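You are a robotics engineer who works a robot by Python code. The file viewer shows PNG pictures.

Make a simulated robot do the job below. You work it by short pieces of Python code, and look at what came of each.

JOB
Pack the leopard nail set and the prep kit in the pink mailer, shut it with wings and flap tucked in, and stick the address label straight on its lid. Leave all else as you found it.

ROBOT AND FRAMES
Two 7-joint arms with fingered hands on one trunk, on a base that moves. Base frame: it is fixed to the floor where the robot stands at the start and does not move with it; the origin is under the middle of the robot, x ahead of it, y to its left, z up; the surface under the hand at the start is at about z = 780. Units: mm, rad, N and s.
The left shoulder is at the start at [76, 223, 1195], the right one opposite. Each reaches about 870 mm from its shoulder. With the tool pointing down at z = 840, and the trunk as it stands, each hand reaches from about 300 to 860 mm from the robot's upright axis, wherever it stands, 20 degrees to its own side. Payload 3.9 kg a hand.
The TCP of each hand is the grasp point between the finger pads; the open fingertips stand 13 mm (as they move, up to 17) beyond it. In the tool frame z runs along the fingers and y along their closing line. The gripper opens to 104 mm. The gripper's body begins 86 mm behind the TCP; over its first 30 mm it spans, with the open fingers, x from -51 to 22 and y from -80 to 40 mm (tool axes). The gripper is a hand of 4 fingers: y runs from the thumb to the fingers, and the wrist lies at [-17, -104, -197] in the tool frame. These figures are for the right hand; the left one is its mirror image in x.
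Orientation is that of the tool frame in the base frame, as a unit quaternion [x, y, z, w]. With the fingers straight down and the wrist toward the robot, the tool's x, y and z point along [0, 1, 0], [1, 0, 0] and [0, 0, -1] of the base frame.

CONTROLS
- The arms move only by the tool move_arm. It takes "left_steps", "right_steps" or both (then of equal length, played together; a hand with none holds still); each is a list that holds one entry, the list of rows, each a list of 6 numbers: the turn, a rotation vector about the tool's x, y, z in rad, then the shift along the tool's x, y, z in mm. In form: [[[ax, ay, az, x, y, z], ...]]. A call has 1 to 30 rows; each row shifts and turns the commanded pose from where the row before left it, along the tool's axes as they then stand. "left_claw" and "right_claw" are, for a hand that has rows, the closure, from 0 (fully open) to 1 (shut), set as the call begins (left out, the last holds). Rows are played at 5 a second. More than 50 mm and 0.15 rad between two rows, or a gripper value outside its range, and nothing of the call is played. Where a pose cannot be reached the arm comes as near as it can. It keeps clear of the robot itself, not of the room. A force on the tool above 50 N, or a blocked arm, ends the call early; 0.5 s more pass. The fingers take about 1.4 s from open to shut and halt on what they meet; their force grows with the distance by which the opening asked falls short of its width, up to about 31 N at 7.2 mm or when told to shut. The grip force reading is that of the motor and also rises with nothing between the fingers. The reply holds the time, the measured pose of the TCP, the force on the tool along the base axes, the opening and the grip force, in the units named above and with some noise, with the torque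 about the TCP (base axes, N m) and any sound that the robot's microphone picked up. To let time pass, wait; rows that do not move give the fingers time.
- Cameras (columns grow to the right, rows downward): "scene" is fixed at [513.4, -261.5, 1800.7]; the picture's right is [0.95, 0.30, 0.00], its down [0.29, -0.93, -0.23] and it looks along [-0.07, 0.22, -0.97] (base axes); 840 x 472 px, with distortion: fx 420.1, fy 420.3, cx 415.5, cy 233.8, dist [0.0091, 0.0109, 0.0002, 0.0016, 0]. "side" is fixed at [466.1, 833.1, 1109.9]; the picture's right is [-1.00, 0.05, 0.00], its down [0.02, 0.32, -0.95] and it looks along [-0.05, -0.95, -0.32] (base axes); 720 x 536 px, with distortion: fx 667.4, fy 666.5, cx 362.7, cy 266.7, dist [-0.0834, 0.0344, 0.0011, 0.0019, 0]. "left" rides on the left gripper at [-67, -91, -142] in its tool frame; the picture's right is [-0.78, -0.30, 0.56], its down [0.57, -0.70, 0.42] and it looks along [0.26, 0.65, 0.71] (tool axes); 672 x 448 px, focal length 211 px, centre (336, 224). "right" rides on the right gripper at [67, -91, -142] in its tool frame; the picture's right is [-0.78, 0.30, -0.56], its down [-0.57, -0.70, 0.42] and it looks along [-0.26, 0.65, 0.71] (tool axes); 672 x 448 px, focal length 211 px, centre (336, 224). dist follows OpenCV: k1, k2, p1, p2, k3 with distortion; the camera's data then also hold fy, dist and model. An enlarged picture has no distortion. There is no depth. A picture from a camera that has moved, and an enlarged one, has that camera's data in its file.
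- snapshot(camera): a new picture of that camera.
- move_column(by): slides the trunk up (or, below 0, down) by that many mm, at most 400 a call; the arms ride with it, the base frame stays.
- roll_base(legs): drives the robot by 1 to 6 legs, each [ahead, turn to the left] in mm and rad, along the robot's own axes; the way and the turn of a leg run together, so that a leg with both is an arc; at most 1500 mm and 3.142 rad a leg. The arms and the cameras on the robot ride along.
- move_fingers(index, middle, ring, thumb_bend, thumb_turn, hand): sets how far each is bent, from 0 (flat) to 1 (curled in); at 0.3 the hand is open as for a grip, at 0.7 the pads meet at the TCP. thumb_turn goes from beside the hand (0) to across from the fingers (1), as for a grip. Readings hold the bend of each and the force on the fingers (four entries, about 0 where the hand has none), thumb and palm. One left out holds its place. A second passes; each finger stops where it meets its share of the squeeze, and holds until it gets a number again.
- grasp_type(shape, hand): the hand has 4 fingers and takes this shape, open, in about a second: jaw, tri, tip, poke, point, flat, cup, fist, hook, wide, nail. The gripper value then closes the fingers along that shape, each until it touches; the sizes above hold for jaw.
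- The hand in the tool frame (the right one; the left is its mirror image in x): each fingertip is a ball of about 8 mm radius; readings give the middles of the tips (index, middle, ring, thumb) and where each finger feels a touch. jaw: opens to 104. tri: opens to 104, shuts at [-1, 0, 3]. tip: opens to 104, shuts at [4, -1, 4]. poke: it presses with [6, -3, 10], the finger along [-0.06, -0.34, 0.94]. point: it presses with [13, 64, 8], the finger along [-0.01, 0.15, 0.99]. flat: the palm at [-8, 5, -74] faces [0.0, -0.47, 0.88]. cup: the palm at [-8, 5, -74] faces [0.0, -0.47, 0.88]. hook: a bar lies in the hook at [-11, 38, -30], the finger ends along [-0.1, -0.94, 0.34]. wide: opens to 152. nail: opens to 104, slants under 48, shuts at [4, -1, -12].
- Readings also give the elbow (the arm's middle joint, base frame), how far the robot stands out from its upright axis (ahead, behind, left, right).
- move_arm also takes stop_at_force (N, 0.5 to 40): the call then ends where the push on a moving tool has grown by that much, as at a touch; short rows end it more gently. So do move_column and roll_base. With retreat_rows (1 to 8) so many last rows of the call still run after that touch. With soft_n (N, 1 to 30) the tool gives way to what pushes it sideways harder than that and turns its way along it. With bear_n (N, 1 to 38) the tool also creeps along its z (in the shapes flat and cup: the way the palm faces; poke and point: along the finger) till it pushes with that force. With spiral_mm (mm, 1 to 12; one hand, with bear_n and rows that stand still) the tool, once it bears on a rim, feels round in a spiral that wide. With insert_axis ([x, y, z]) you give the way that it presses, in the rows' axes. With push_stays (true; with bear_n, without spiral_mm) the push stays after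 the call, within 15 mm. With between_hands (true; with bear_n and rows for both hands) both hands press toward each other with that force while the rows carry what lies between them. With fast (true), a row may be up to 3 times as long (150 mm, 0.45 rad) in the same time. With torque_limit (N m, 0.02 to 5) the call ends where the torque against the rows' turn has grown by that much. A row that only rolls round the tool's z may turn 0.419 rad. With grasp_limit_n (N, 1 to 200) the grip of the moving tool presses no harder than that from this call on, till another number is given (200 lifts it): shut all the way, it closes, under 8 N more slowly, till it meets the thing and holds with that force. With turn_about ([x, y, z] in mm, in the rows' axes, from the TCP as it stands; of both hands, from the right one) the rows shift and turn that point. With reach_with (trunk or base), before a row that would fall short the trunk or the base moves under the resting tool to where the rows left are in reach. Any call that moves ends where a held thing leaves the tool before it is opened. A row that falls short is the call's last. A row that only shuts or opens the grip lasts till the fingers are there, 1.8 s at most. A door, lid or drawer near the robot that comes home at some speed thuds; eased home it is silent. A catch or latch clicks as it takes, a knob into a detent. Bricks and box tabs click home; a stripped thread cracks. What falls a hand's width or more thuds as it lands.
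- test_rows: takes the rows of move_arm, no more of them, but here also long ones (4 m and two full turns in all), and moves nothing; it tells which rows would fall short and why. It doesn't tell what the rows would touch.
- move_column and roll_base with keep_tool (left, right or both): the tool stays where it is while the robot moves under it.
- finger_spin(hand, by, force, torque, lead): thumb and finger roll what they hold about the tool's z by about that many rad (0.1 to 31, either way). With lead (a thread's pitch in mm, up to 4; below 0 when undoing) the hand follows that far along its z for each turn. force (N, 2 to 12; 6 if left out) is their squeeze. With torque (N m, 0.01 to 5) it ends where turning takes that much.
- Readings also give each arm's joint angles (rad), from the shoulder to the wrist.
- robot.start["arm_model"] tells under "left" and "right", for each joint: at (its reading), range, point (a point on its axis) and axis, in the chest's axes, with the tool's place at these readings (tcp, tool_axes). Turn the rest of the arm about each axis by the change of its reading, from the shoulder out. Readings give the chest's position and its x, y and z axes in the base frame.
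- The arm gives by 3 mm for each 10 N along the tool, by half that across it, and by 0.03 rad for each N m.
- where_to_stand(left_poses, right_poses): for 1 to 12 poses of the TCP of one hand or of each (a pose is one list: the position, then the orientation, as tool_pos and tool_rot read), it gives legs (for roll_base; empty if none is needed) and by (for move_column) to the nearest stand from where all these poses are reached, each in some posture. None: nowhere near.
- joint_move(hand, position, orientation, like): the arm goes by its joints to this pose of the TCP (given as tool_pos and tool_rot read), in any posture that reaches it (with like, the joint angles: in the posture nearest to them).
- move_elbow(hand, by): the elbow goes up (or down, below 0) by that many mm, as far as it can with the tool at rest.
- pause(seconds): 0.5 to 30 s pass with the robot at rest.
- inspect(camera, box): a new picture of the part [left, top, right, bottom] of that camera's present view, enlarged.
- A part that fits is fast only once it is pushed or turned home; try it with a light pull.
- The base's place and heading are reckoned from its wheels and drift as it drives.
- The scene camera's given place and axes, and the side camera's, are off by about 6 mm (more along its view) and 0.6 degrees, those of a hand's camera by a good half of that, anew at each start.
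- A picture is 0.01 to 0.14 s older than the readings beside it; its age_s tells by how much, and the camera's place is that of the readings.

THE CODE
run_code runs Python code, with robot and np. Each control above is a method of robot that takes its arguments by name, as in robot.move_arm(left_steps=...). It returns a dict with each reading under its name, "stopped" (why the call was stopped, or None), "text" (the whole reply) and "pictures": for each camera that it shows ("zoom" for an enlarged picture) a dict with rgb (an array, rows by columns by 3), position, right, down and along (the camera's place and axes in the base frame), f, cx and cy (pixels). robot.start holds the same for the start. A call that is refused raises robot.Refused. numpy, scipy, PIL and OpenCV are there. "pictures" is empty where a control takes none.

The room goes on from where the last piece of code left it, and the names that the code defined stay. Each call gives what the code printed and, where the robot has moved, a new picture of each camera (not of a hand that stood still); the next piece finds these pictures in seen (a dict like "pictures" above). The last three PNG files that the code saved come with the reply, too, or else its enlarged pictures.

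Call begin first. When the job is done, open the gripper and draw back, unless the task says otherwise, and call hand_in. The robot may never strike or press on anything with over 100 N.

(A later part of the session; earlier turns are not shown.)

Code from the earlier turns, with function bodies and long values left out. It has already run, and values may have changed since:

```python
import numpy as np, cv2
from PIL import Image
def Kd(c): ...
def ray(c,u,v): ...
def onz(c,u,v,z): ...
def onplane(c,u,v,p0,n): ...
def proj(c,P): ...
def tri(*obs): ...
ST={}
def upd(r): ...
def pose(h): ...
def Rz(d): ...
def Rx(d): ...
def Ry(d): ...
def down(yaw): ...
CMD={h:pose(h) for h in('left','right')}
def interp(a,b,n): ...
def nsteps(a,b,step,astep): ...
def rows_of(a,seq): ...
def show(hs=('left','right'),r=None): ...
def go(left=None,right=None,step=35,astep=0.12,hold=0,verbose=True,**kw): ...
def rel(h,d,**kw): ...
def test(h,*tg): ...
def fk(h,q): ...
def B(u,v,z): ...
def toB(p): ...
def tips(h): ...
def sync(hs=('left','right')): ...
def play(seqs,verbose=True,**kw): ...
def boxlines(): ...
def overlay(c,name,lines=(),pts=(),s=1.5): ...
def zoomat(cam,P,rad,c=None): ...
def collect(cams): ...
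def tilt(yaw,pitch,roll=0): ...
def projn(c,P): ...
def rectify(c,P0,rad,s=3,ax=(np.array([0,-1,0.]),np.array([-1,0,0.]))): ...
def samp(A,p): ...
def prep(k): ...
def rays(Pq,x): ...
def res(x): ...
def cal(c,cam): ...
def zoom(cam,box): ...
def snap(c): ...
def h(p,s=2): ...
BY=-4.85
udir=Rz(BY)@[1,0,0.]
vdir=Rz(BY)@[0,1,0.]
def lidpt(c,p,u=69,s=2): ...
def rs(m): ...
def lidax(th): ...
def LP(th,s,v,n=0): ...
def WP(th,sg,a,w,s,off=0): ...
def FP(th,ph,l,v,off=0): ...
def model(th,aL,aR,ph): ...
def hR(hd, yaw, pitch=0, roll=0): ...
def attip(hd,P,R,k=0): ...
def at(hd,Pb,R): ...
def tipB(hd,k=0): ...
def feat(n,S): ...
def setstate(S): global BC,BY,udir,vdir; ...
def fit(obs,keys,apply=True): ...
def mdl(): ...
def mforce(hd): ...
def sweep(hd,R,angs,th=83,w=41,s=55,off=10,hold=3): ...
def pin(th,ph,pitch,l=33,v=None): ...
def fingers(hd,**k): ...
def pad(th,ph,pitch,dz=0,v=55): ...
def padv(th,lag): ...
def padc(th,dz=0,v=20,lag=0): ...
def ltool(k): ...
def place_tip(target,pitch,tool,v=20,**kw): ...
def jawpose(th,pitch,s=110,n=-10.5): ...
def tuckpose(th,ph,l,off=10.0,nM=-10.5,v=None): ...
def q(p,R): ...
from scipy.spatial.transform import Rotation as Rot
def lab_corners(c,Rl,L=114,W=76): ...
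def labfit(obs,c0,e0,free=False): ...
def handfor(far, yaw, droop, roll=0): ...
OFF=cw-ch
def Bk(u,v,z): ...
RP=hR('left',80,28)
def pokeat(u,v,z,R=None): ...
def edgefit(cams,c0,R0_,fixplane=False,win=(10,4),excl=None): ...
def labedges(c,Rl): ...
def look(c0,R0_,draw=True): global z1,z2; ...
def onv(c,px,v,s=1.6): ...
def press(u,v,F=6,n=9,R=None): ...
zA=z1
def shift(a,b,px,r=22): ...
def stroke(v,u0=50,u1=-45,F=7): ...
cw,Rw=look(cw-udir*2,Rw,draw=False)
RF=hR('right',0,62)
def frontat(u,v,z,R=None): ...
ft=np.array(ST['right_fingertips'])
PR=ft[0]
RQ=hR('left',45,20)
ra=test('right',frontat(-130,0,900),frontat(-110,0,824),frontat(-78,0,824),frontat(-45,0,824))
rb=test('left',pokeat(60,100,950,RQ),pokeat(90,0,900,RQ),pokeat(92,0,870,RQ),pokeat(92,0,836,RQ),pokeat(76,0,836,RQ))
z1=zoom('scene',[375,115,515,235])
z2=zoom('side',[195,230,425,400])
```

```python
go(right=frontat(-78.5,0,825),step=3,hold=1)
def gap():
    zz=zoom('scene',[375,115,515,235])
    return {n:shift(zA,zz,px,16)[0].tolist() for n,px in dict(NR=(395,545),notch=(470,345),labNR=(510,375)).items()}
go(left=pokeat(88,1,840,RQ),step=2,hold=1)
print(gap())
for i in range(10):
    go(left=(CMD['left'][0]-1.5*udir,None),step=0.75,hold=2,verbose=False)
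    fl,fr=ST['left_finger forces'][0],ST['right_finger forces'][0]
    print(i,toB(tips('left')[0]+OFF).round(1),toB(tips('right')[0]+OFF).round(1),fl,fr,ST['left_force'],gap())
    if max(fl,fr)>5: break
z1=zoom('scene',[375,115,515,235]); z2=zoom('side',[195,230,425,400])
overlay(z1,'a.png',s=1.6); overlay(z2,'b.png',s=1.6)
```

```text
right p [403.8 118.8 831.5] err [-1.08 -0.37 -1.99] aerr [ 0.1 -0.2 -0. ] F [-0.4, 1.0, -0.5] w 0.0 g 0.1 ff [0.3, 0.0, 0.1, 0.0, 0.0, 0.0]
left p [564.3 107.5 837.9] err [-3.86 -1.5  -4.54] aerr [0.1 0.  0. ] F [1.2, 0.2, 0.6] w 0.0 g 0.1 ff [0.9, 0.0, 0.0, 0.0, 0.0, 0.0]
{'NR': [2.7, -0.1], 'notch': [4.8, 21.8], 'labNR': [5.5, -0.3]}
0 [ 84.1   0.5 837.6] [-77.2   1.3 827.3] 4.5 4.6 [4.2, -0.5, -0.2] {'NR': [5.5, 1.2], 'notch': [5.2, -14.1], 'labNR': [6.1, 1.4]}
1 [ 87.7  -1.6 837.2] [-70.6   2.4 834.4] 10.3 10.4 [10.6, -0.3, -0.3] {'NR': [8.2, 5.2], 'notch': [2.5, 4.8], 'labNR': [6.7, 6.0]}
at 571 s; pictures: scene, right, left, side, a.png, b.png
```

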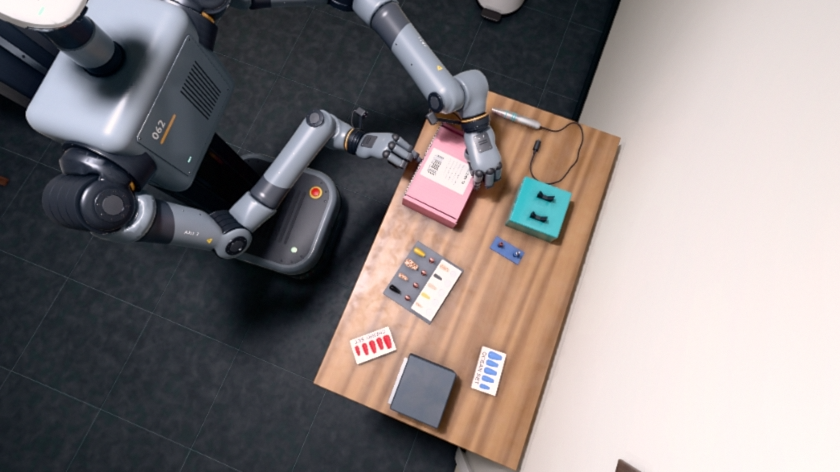

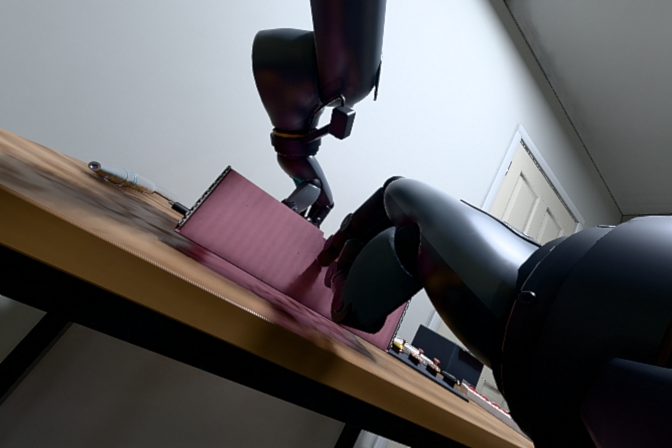

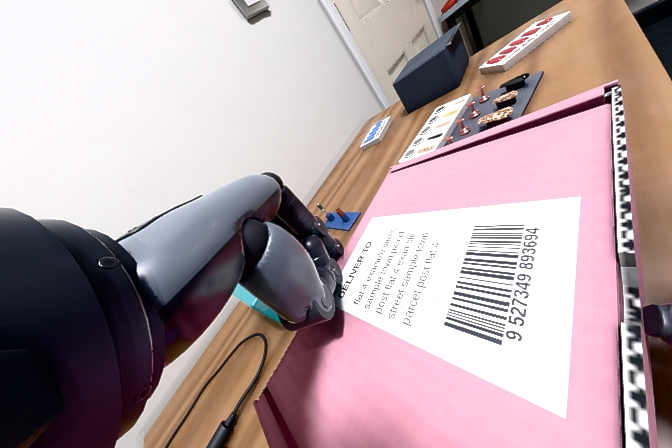

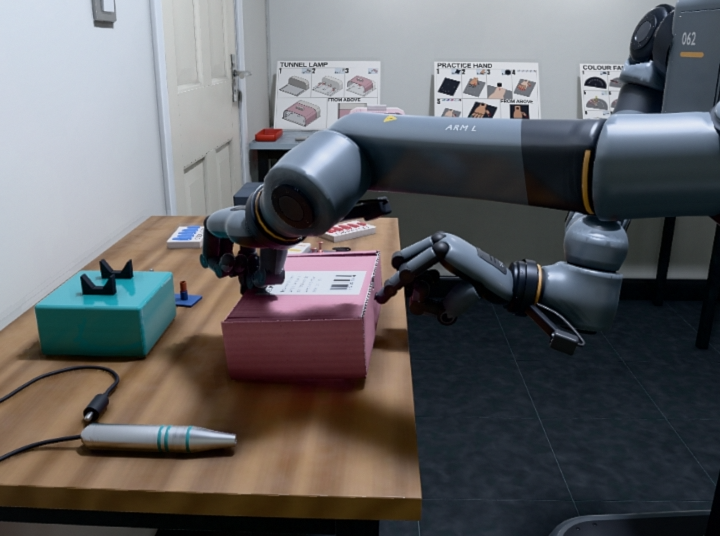

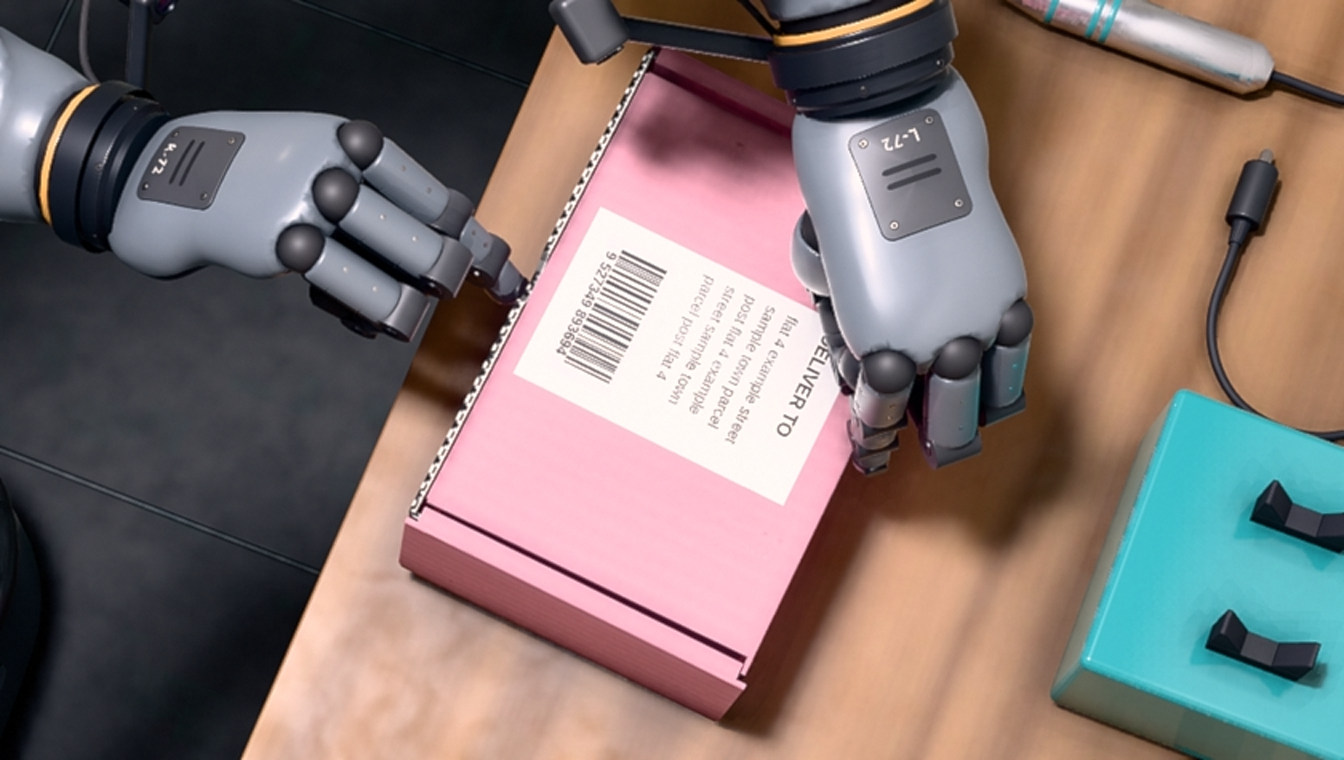

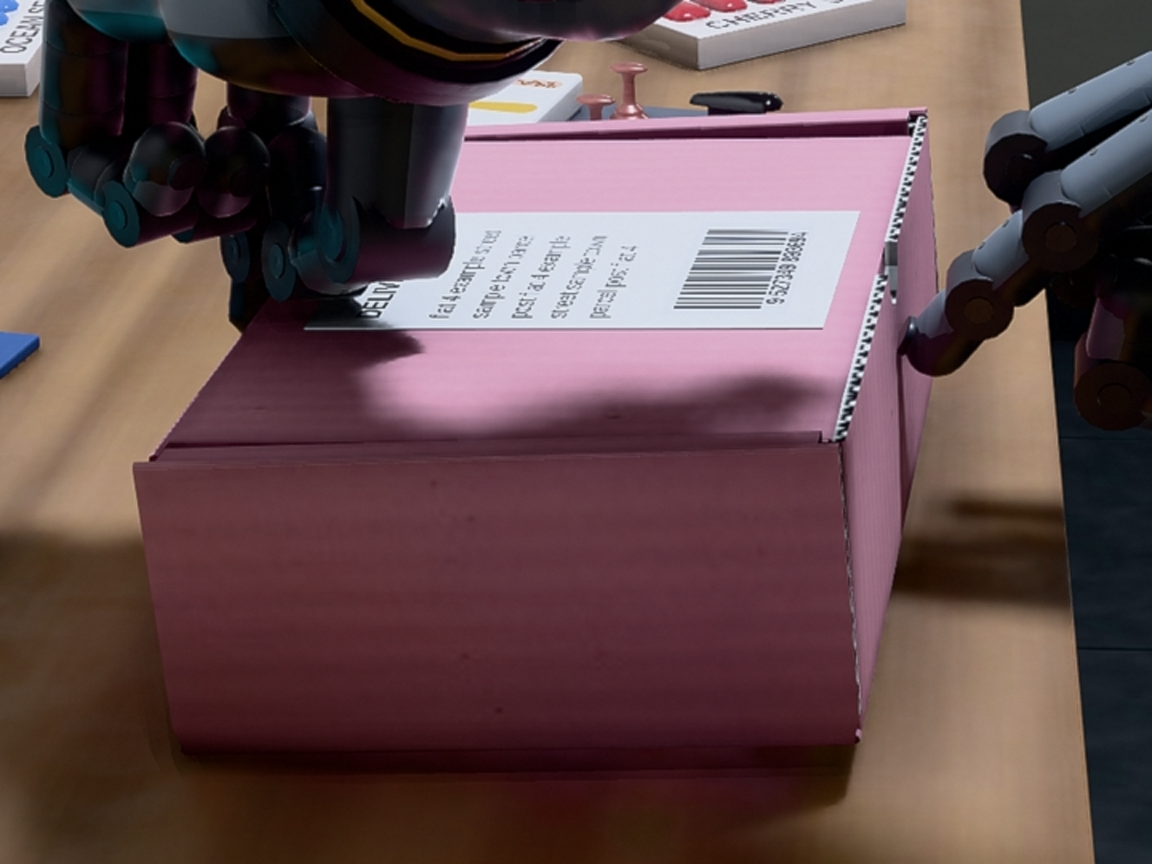

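```python
print(ST['right_fingertips'],ST['right_bend'])
go(right=(CMD['right'][0]+[0,0,-7]-1.5*udir,None),step=0.8,hold=2)
print(toB(tips('left')[0]+OFF).round(1),toB(tips('right')[0]+OFF).round(1),ST['left_finger forces'],ST['right_fingertips'])
z1=zoom('scene',[375,115,515,235]); z2=zoom('side',[195,230,425,400])
overlay(z1,'a.png',s=1.6); overlay(z2,'b.png',s=1.6)
```

```text
[[7.5, 3.0, 3.8], [-10.1, -2.7, -46.4], [-30.3, -6.8, -53.7], [9.2, -2.1, -38.1]] [0.71, 0.93, 0.95, 1.0, 0.96]
right p [404.1 118.7 825.3] err [ 0.7  -0.68 -1.19] aerr [ 0.1  0.1 -0. ] F [-0.1, -0.3, 0.1] w 0.0 g 0.1 ff [0.0, 0.0, 0.0, 0.1, 0.0, 0.0]
[ 81.7  -0.6 834.6] [-74.6  -0.6 820.5] [0.6, 0.0, 0.0, 0.1, 0.1, 0.0] [[5.6, -6.2, 0.2], [-10.1, -2.7, -46.4], [-30.3, -6.8, -53.7], [7.0, -3.5, -40.1]]
at 574 s; pictures: scene, right, left, side, a.png, b.png
```

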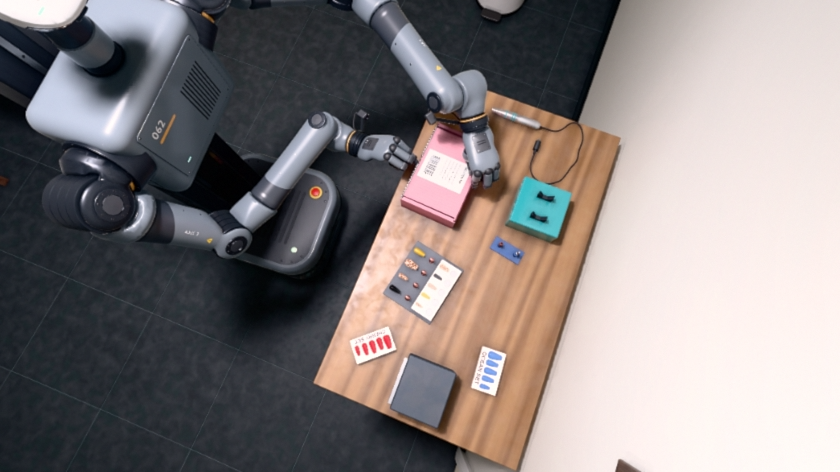

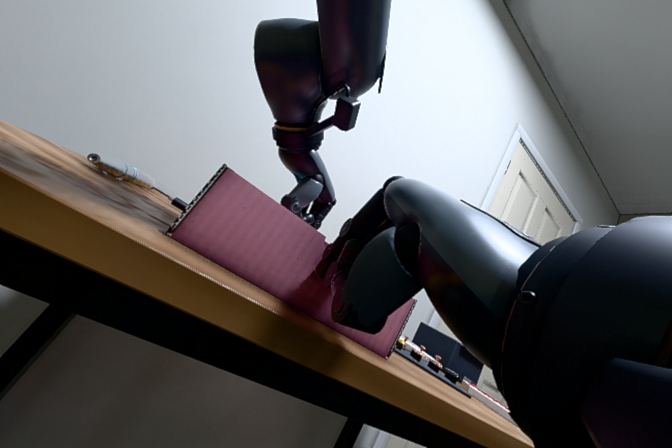

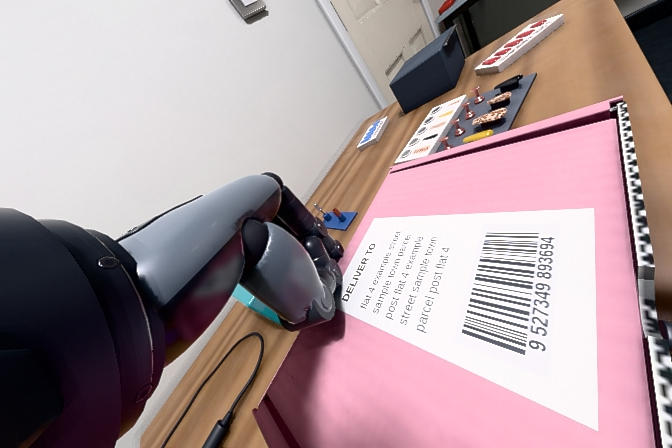

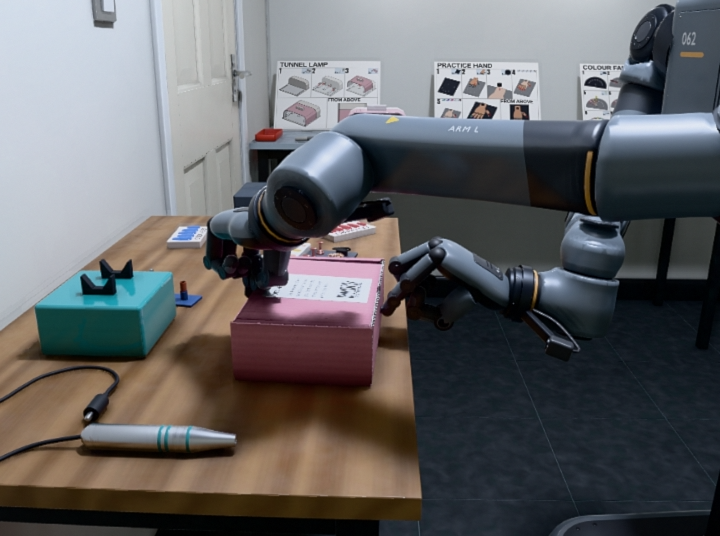

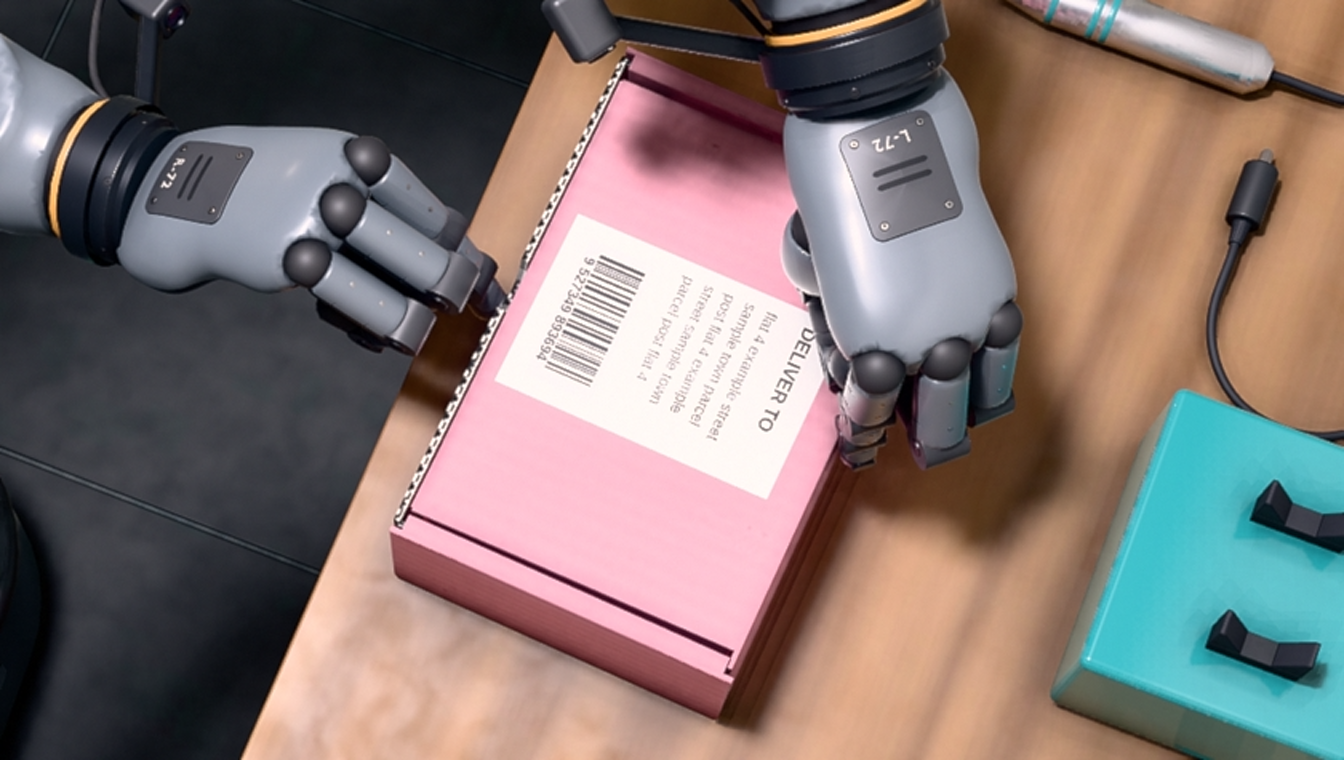

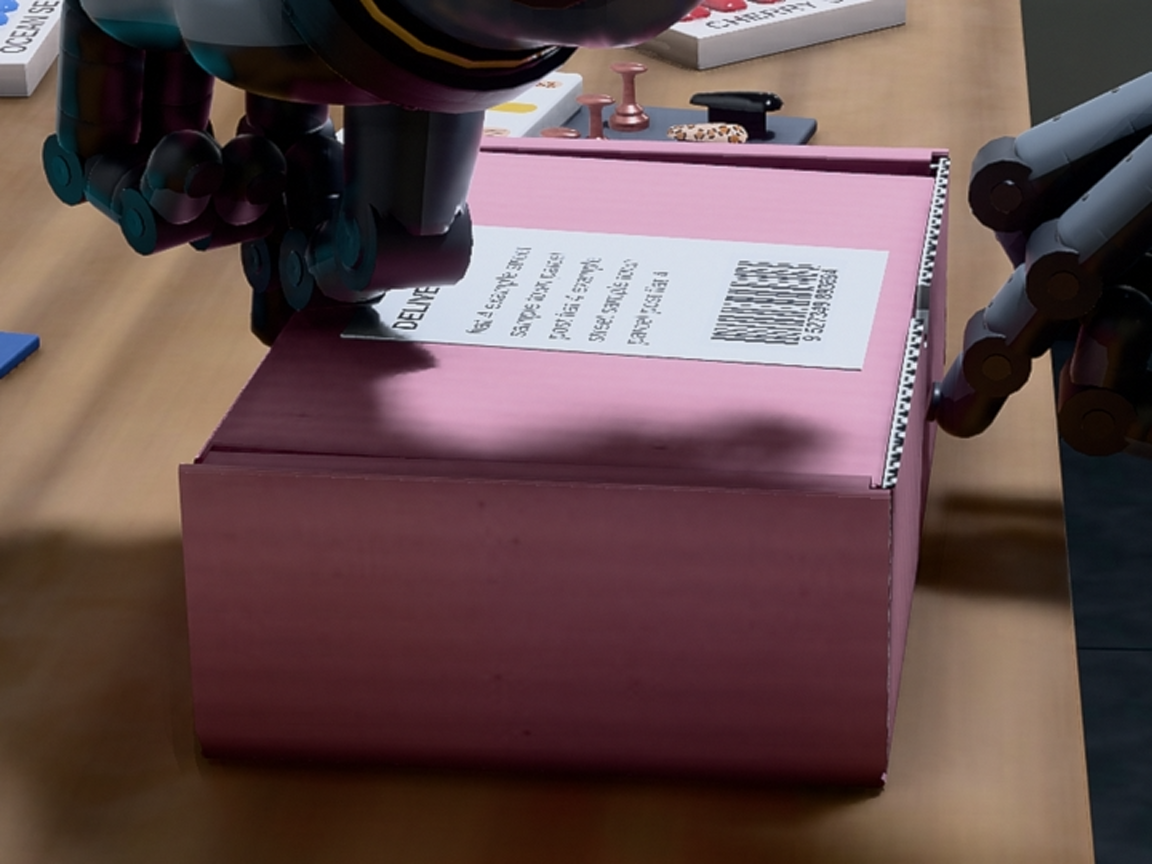

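```python
go(left=(CMD['left'][0]+9*udir,None),step=2)
go(left=(CMD['left'][0]+[0,0,55],None),step=12)
go(left=pokeat(20,170,1000),step=30)
print(ST['right_fingertips'])
go(right=(CMD['right'][0]+22*udir-2*vdir,None),step=1.5,stop_at_force=4,hold=1)
go(right=(CMD['right'][0]-25*udir,None),step=5)
go(right=(Bk(-150,-120,930),None),step=25)
cw,Rw=look(cw+udir*20,Rw,draw=False)
z2=zoom('side',[185,230,415,400]);overlay(z2,'b.png',s=1.6)
```

```text
left p [570.8 108.6 839.5] err [-3.3   0.44 -2.94] aerr [ 0.2  0.2 -0.2] F [1.2, 0.3, 0.2] w 0.0 g 0.2 ff [0.1, 0.0, 0.0, 0.0, 0.0, 0.1]
left p [571.5 106.  894.5] err [-2.6  -2.16 -2.94] aerr [ 0.1  0.1 -0.2] F [-0.6, 0.0, 0.0] w 0.0 g 0.0 ff [0.0, 0.1, 0.0, 0.0, 0.1, 0.0]
left p [ 527.4  280.9 1000.8] err [ 0.58 -1.61 -1.39] aerr [ 0.1  0.2 -0.2] F [0.3, 0.5, -0.8] w 0.0 g 0.2 ff [0.1, 0.1, 0.0, 0.0, 0.0, 0.0]
[[7.3, 0.0, 3.5], [-10.1, -2.7, -46.4], [-30.3, -6.8, -53.7], [5.6, -4.4, -39.8]]
right p [423.8 114.9 824.5] err [-1.1   0.59 -1.99] aerr [ 0.1 -0.1  0.1] F [0.1, -0.3, 0.5] w 0.0 g 0.1 ff [0.3, 0.1, 0.1, 0.1, 0.0, 0.0]
right p [400.3 118.3 825.6] err [ 0.15  0.48 -0.89] aerr [0.1 0.  0.1] F [-0.5, 0.1, -0.4] w 0.0 g 0.1 ff [0.0, 0.1, 0.1, 0.0, 0.0, 0.1]
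right p [309.3  17.5 926.4] err [-1.45  0.55 -2.88] aerr [0.1 0.  0.1] F [-0.8, 0.4, -0.6] w 0.0 g 0.0 ff [0.0, 0.0, 0.1, 0.0, 0.1, 0.0]
label centre (box) [ 29.   -0.3 843.6] yaw-BY 0.65 droop -1.6 roll 0.1 n 192 med 0.19
{'NL': [-28.4, 37.0, 842.1], 'FL': [85.5, 38.3, 845.2], 'FR': [86.4, -37.7, 845.1], 'NR': [-27.6, -39.0, 841.9]}
at 585 s; pictures: scene, right, left, side, a.png, b.png
```

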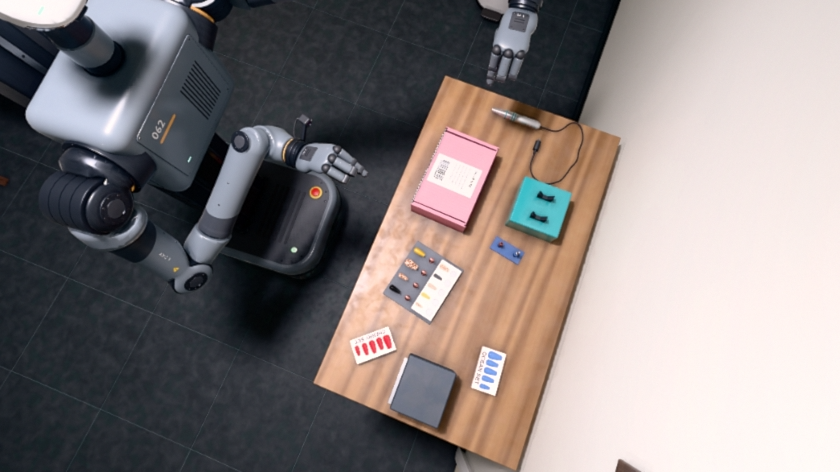

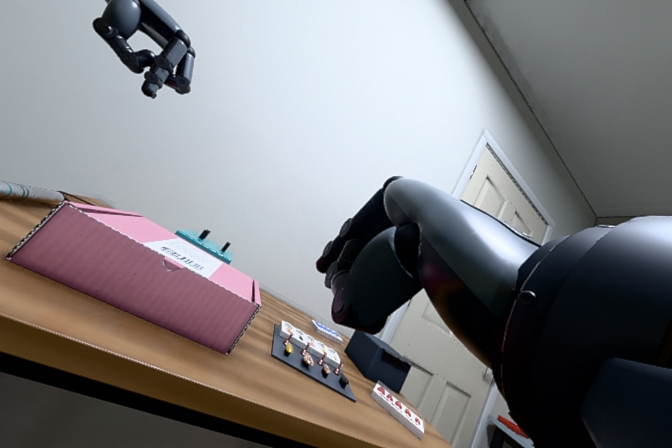

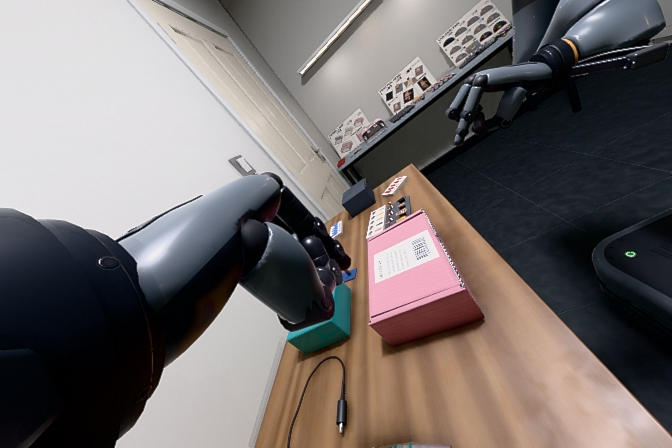

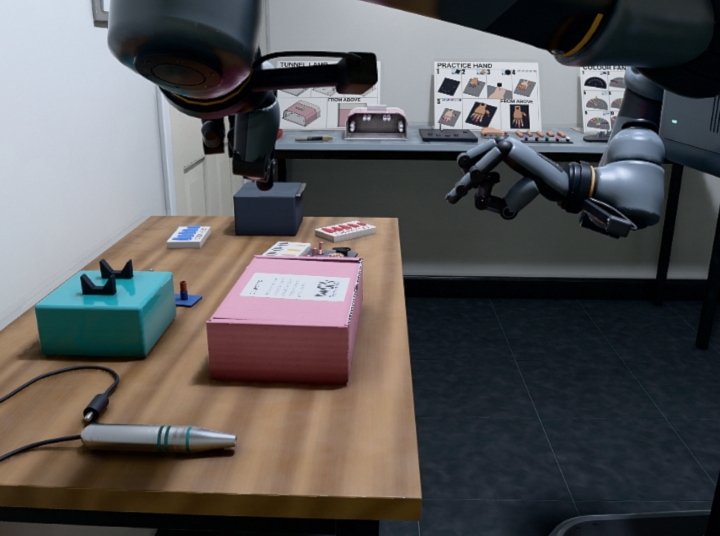

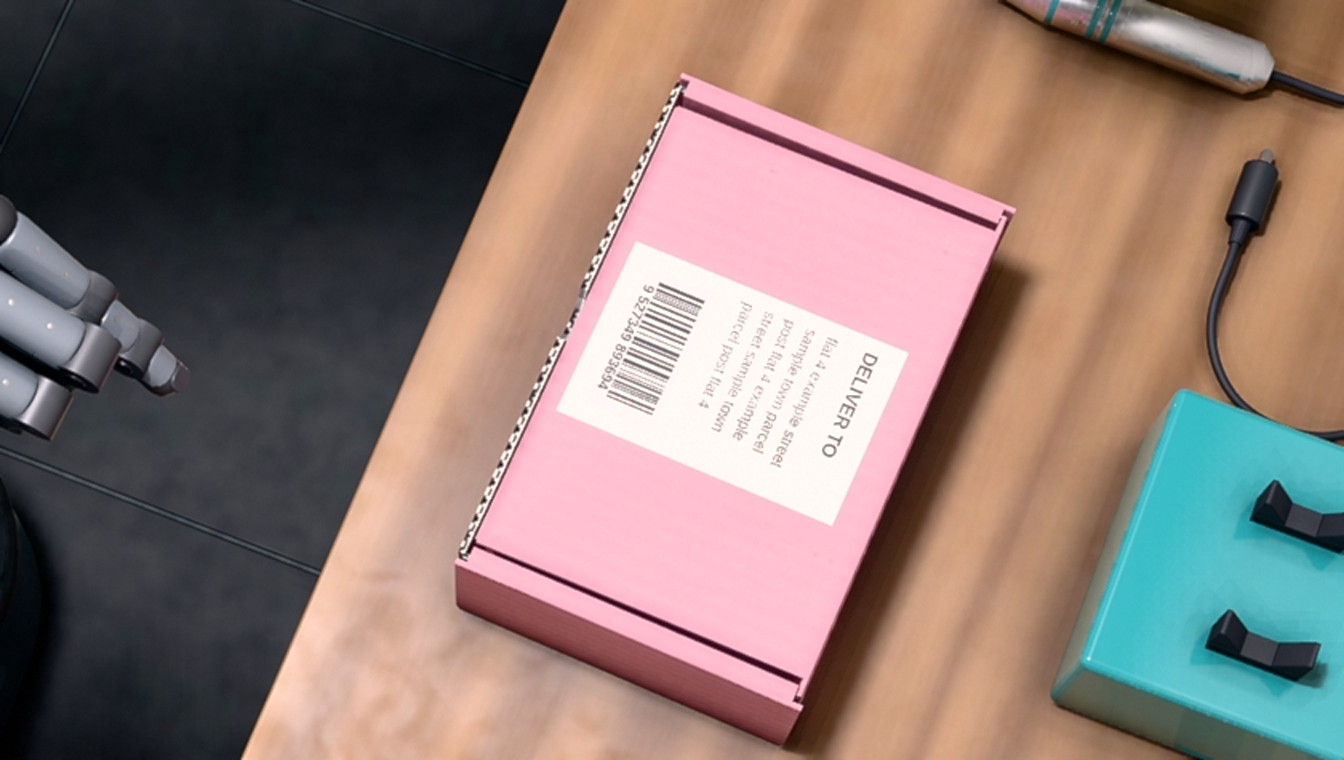

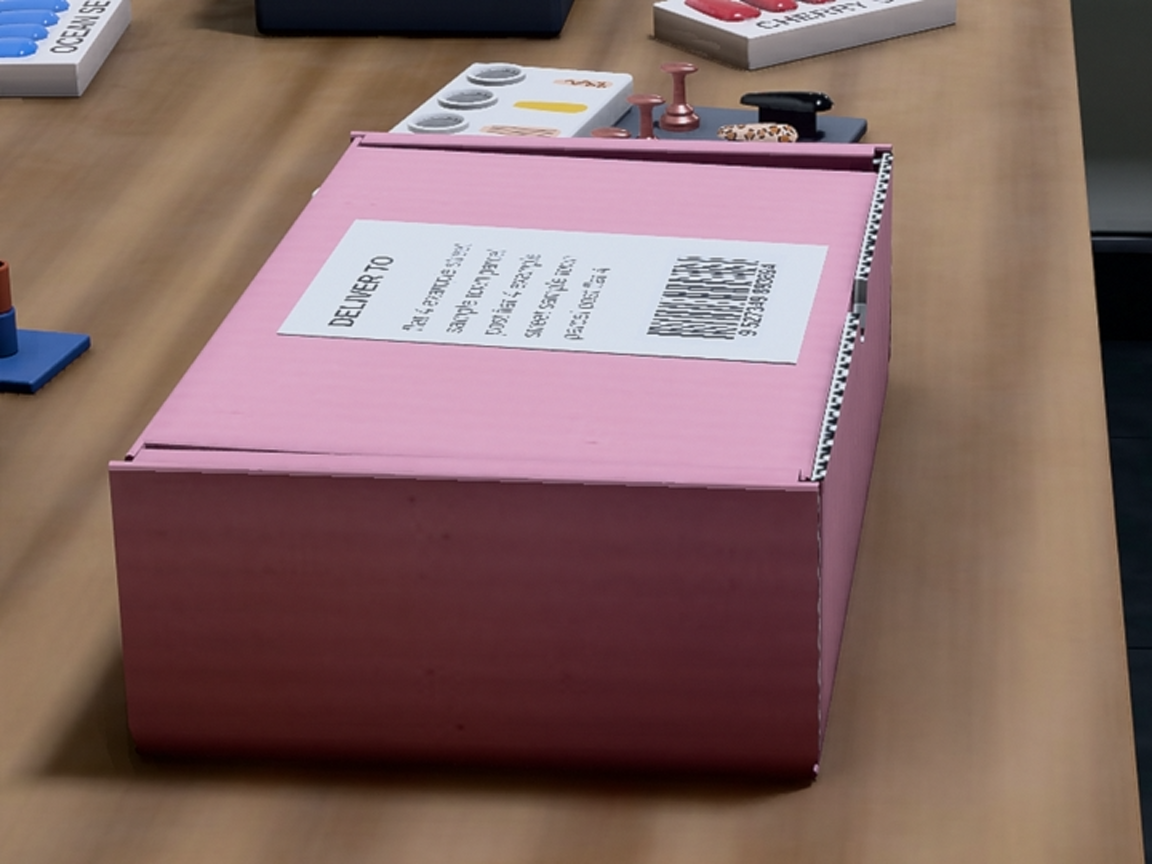

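```python
go(left=(Bk(-60,260,1060),RP),right=(Bk(-150,-230,1000),None),step=30)
upd(robot.grasp_type(shape='jaw',hand='left')); upd(robot.grasp_type(shape='jaw',hand='right'))
sync()
play({'left':[CMD['left']]*4,'right':[CMD['right']]*4},left_claw=0.0,right_claw=0.0,grasp_limit_n=200)
upd(robot.pause(seconds=8))
zB=z1
cw,Rw=look(cw,Rw,draw=False)
s=1.6
fit([(z1,s,{'NL':(682,74),'FL':(1016,210),'FR':(803,707),'NR':(455,560)})],['x','y','yaw'])
print('label yaw',Rot.from_matrix(Rw).as_euler('ZYX',degrees=True)[0],'box yaw',BY,{k:toB(v).round(1).tolist() for k,v in lab_corners(cw,Rw).items()})
print('change over the wait',np.abs(zB['rgb'][30:470,270:650].astype(float)-z1['rgb'][30:470,270:650]).mean())
a=robot.start['pictures']['scene']['rgb']; b=snap('scene')['rgb']
im=np.concatenate([a[50:472,290:640],b[50:472,290:640]],1)
Image.fromarray(cv2.resize(im,None,fx=2,fy=2,interpolation=cv2.INTER_CUBIC)).save('c.png')
a=robot.start['pictures']['side']['rgb']; b=snap('side')['rgb']
Image.fromarray(np.concatenate([a,b],1)).save('b.png')
```

```text
>> right hand out of reach, approached as far as the arm can: row 3 (row 3: joint 4 at its end (1 is at the shoulder); short by 27.0 mm and 0.0 rad)
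left p [ 483.6  338.  1034.2] err [0. 0. 0.] aerr [0. 0. 0.] F [-0.3, -0.4, -0.3] w 0.0 g 0.1 ff [0.1, 0.1, 0.0, 0.1, 0.0, 0.0]
right p [305.5 -26.8 954.5] err [0. 0. 0.] aerr [0. 0. 0.] F [0.1, -0.7, 0.0] w 0.0 g 0.0 ff [0.0, 0.0, 0.0, 0.0, 0.1, 0.0]
left p [ 483.5  338.1 1034.1] err [0. 0. 0.] aerr [0. 0. 0.] F [0.2, -0.4, -0.4] w 95.4 g 0.1 ff [0.0, 0.0, 0.0, 0.0, 0.0, 0.1]
right p [305.3 -26.4 954.6] err [0.  0.  0.1] aerr [0. 0. 0.] F [1.0, 0.0, 0.2] w 96.2 g 0.0 ff [0.0, 0.0, 0.1, 0.0, 0.0, 0.0]
label centre (box) [ 29.   -0.3 843.6] yaw-BY 0.64 droop -1.6 roll 0.1 n 192 med 0.18
{'NL': [-28.4, 37.0, 842.1], 'FL': [85.5, 38.3, 845.2], 'FR': [86.4, -37.7, 845.1], 'NR': [-27.6, -39.0, 841.9]}
{'x': np.float64(504.9), 'y': np.float64(112.9), 'yaw': np.float64(-7.1)} res 1.4
label yaw -7.412575544512022 box yaw -7.069739405141273 {'NL': [-59.4, 37.4, 842.1], 'FL': [54.5, 36.7, 845.2], 'FR': [54.1, -39.3, 845.1], 'NR': [-59.9, -38.6, 841.9]}
change over the wait 1.4509868421052632
at 603 s; pictures: scene, right, left, side, a.png, c.png, b.png
```

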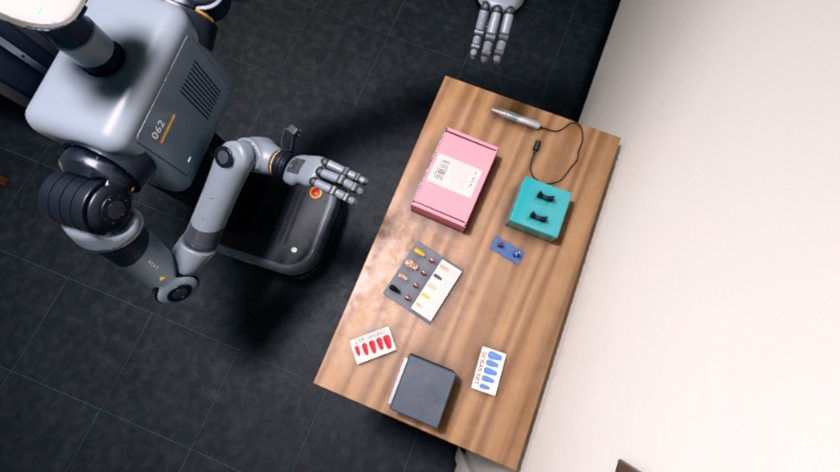

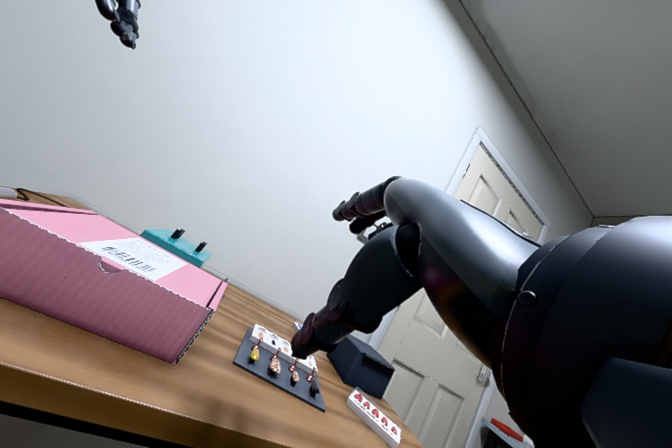

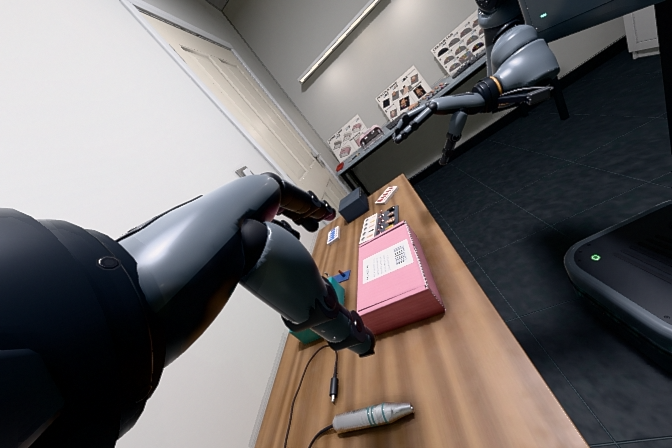

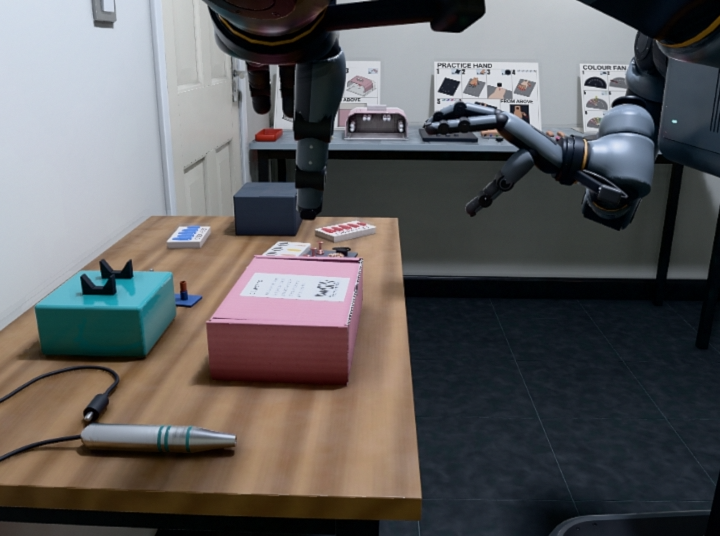

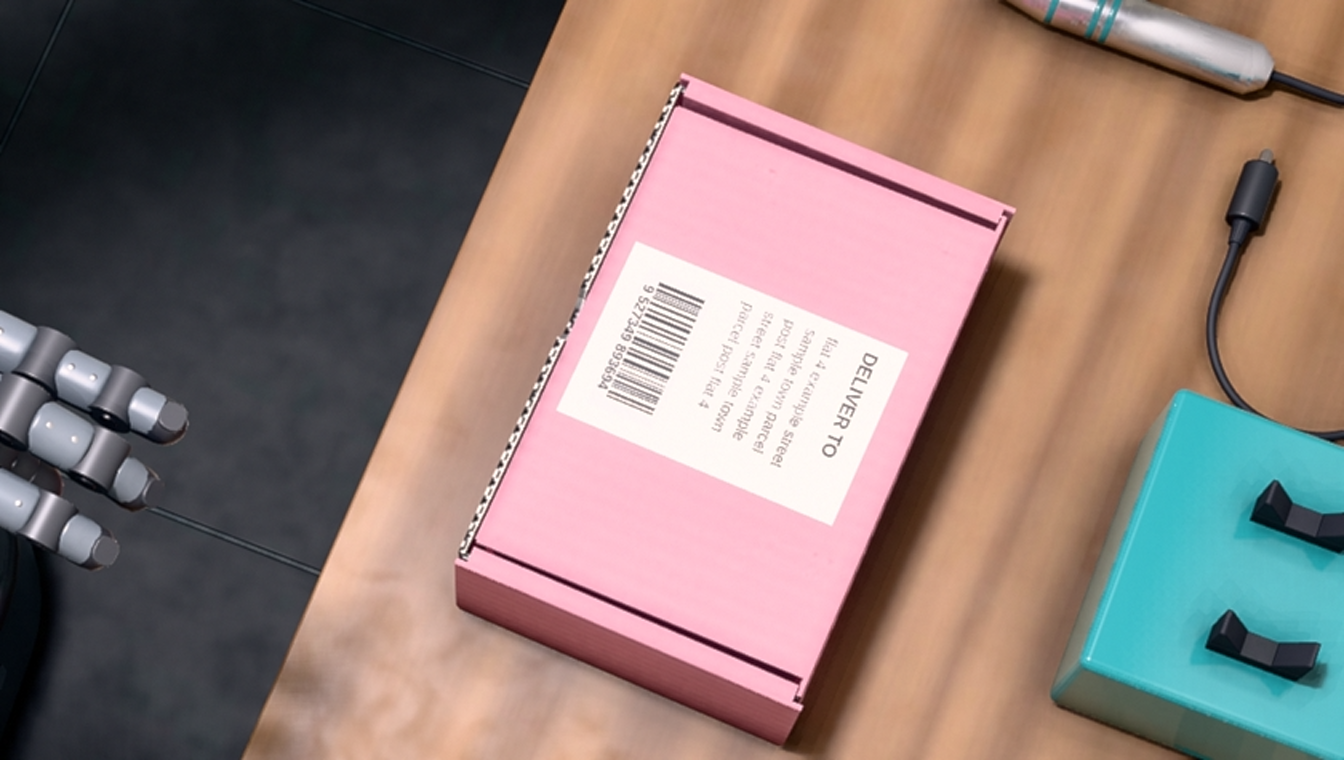

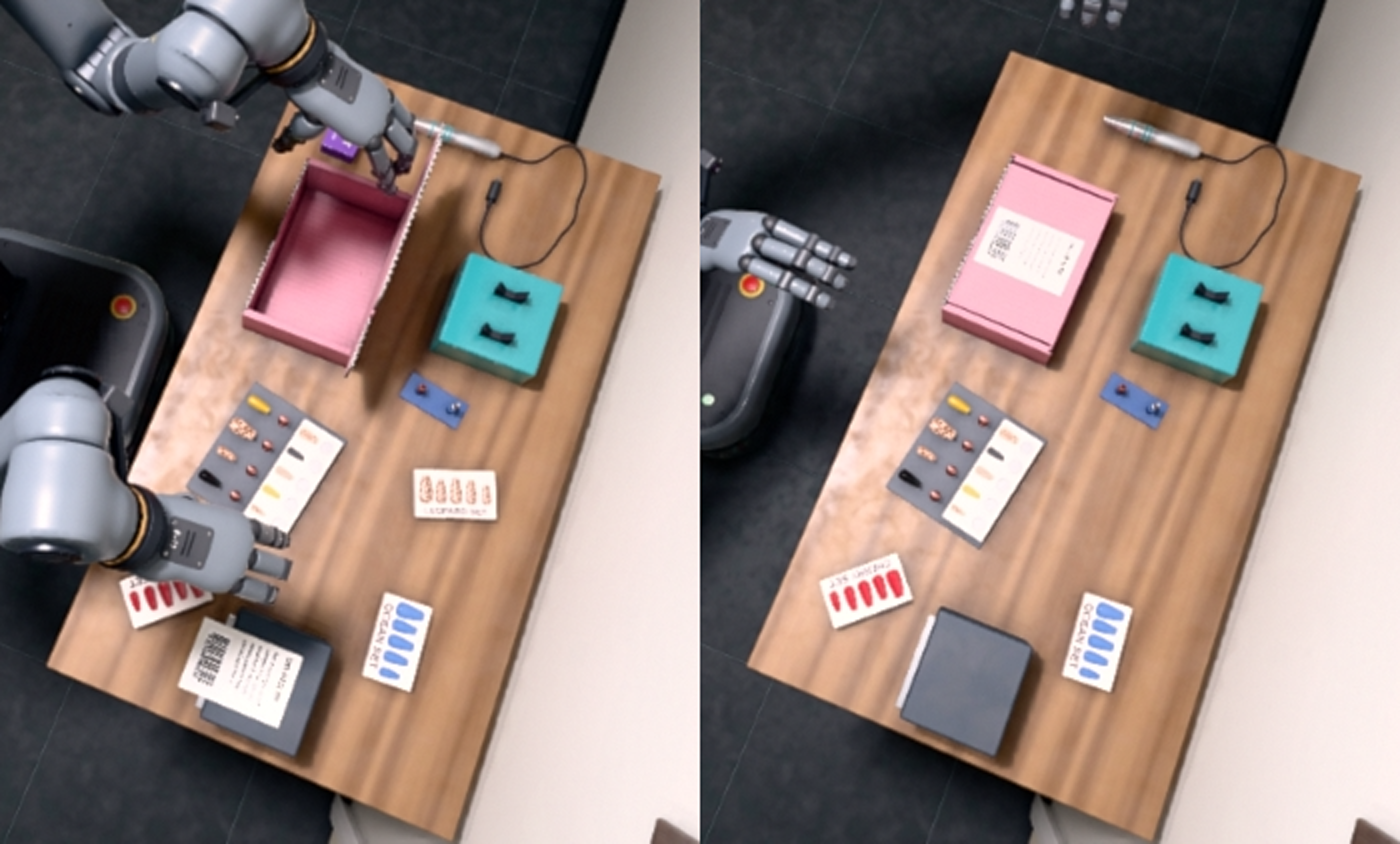

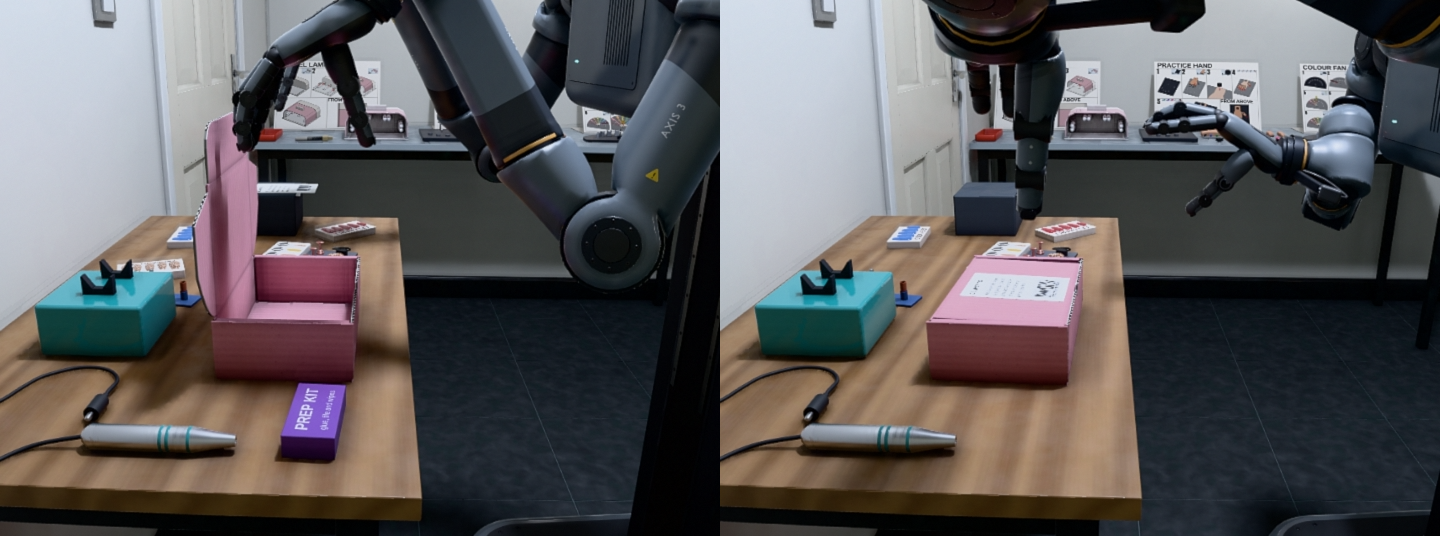

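```python
r=upd(robot.move_column(by=100)); print(r['stopped']); sync()
print(pose('left')[0],pose('right')[0],ST['left_grip_width'],ST['right_grip_width'])
cw,Rw=look(cw,Rw,draw=False)
z2=zoom('side',[185,230,415,400]);overlay(z2,'b.png',s=1.6)
```

```text
None
[ 482.4  337.8 1133.6] [ 304.5  -24.5 1055.1] 95.8 96.2
label centre (box) [ -2.7  -1.  843.6] yaw-BY -0.34 droop -1.6 roll 0.1 n 192 med 0.19
{'NL': [-59.4, 37.4, 842.1], 'FL': [54.5, 36.7, 845.2], 'FR': [54.1, -39.3, 845.1], 'NR': [-59.9, -38.6, 841.9]}
at 610 s; pictures: scene, right, left, side, a.png, b.png
```

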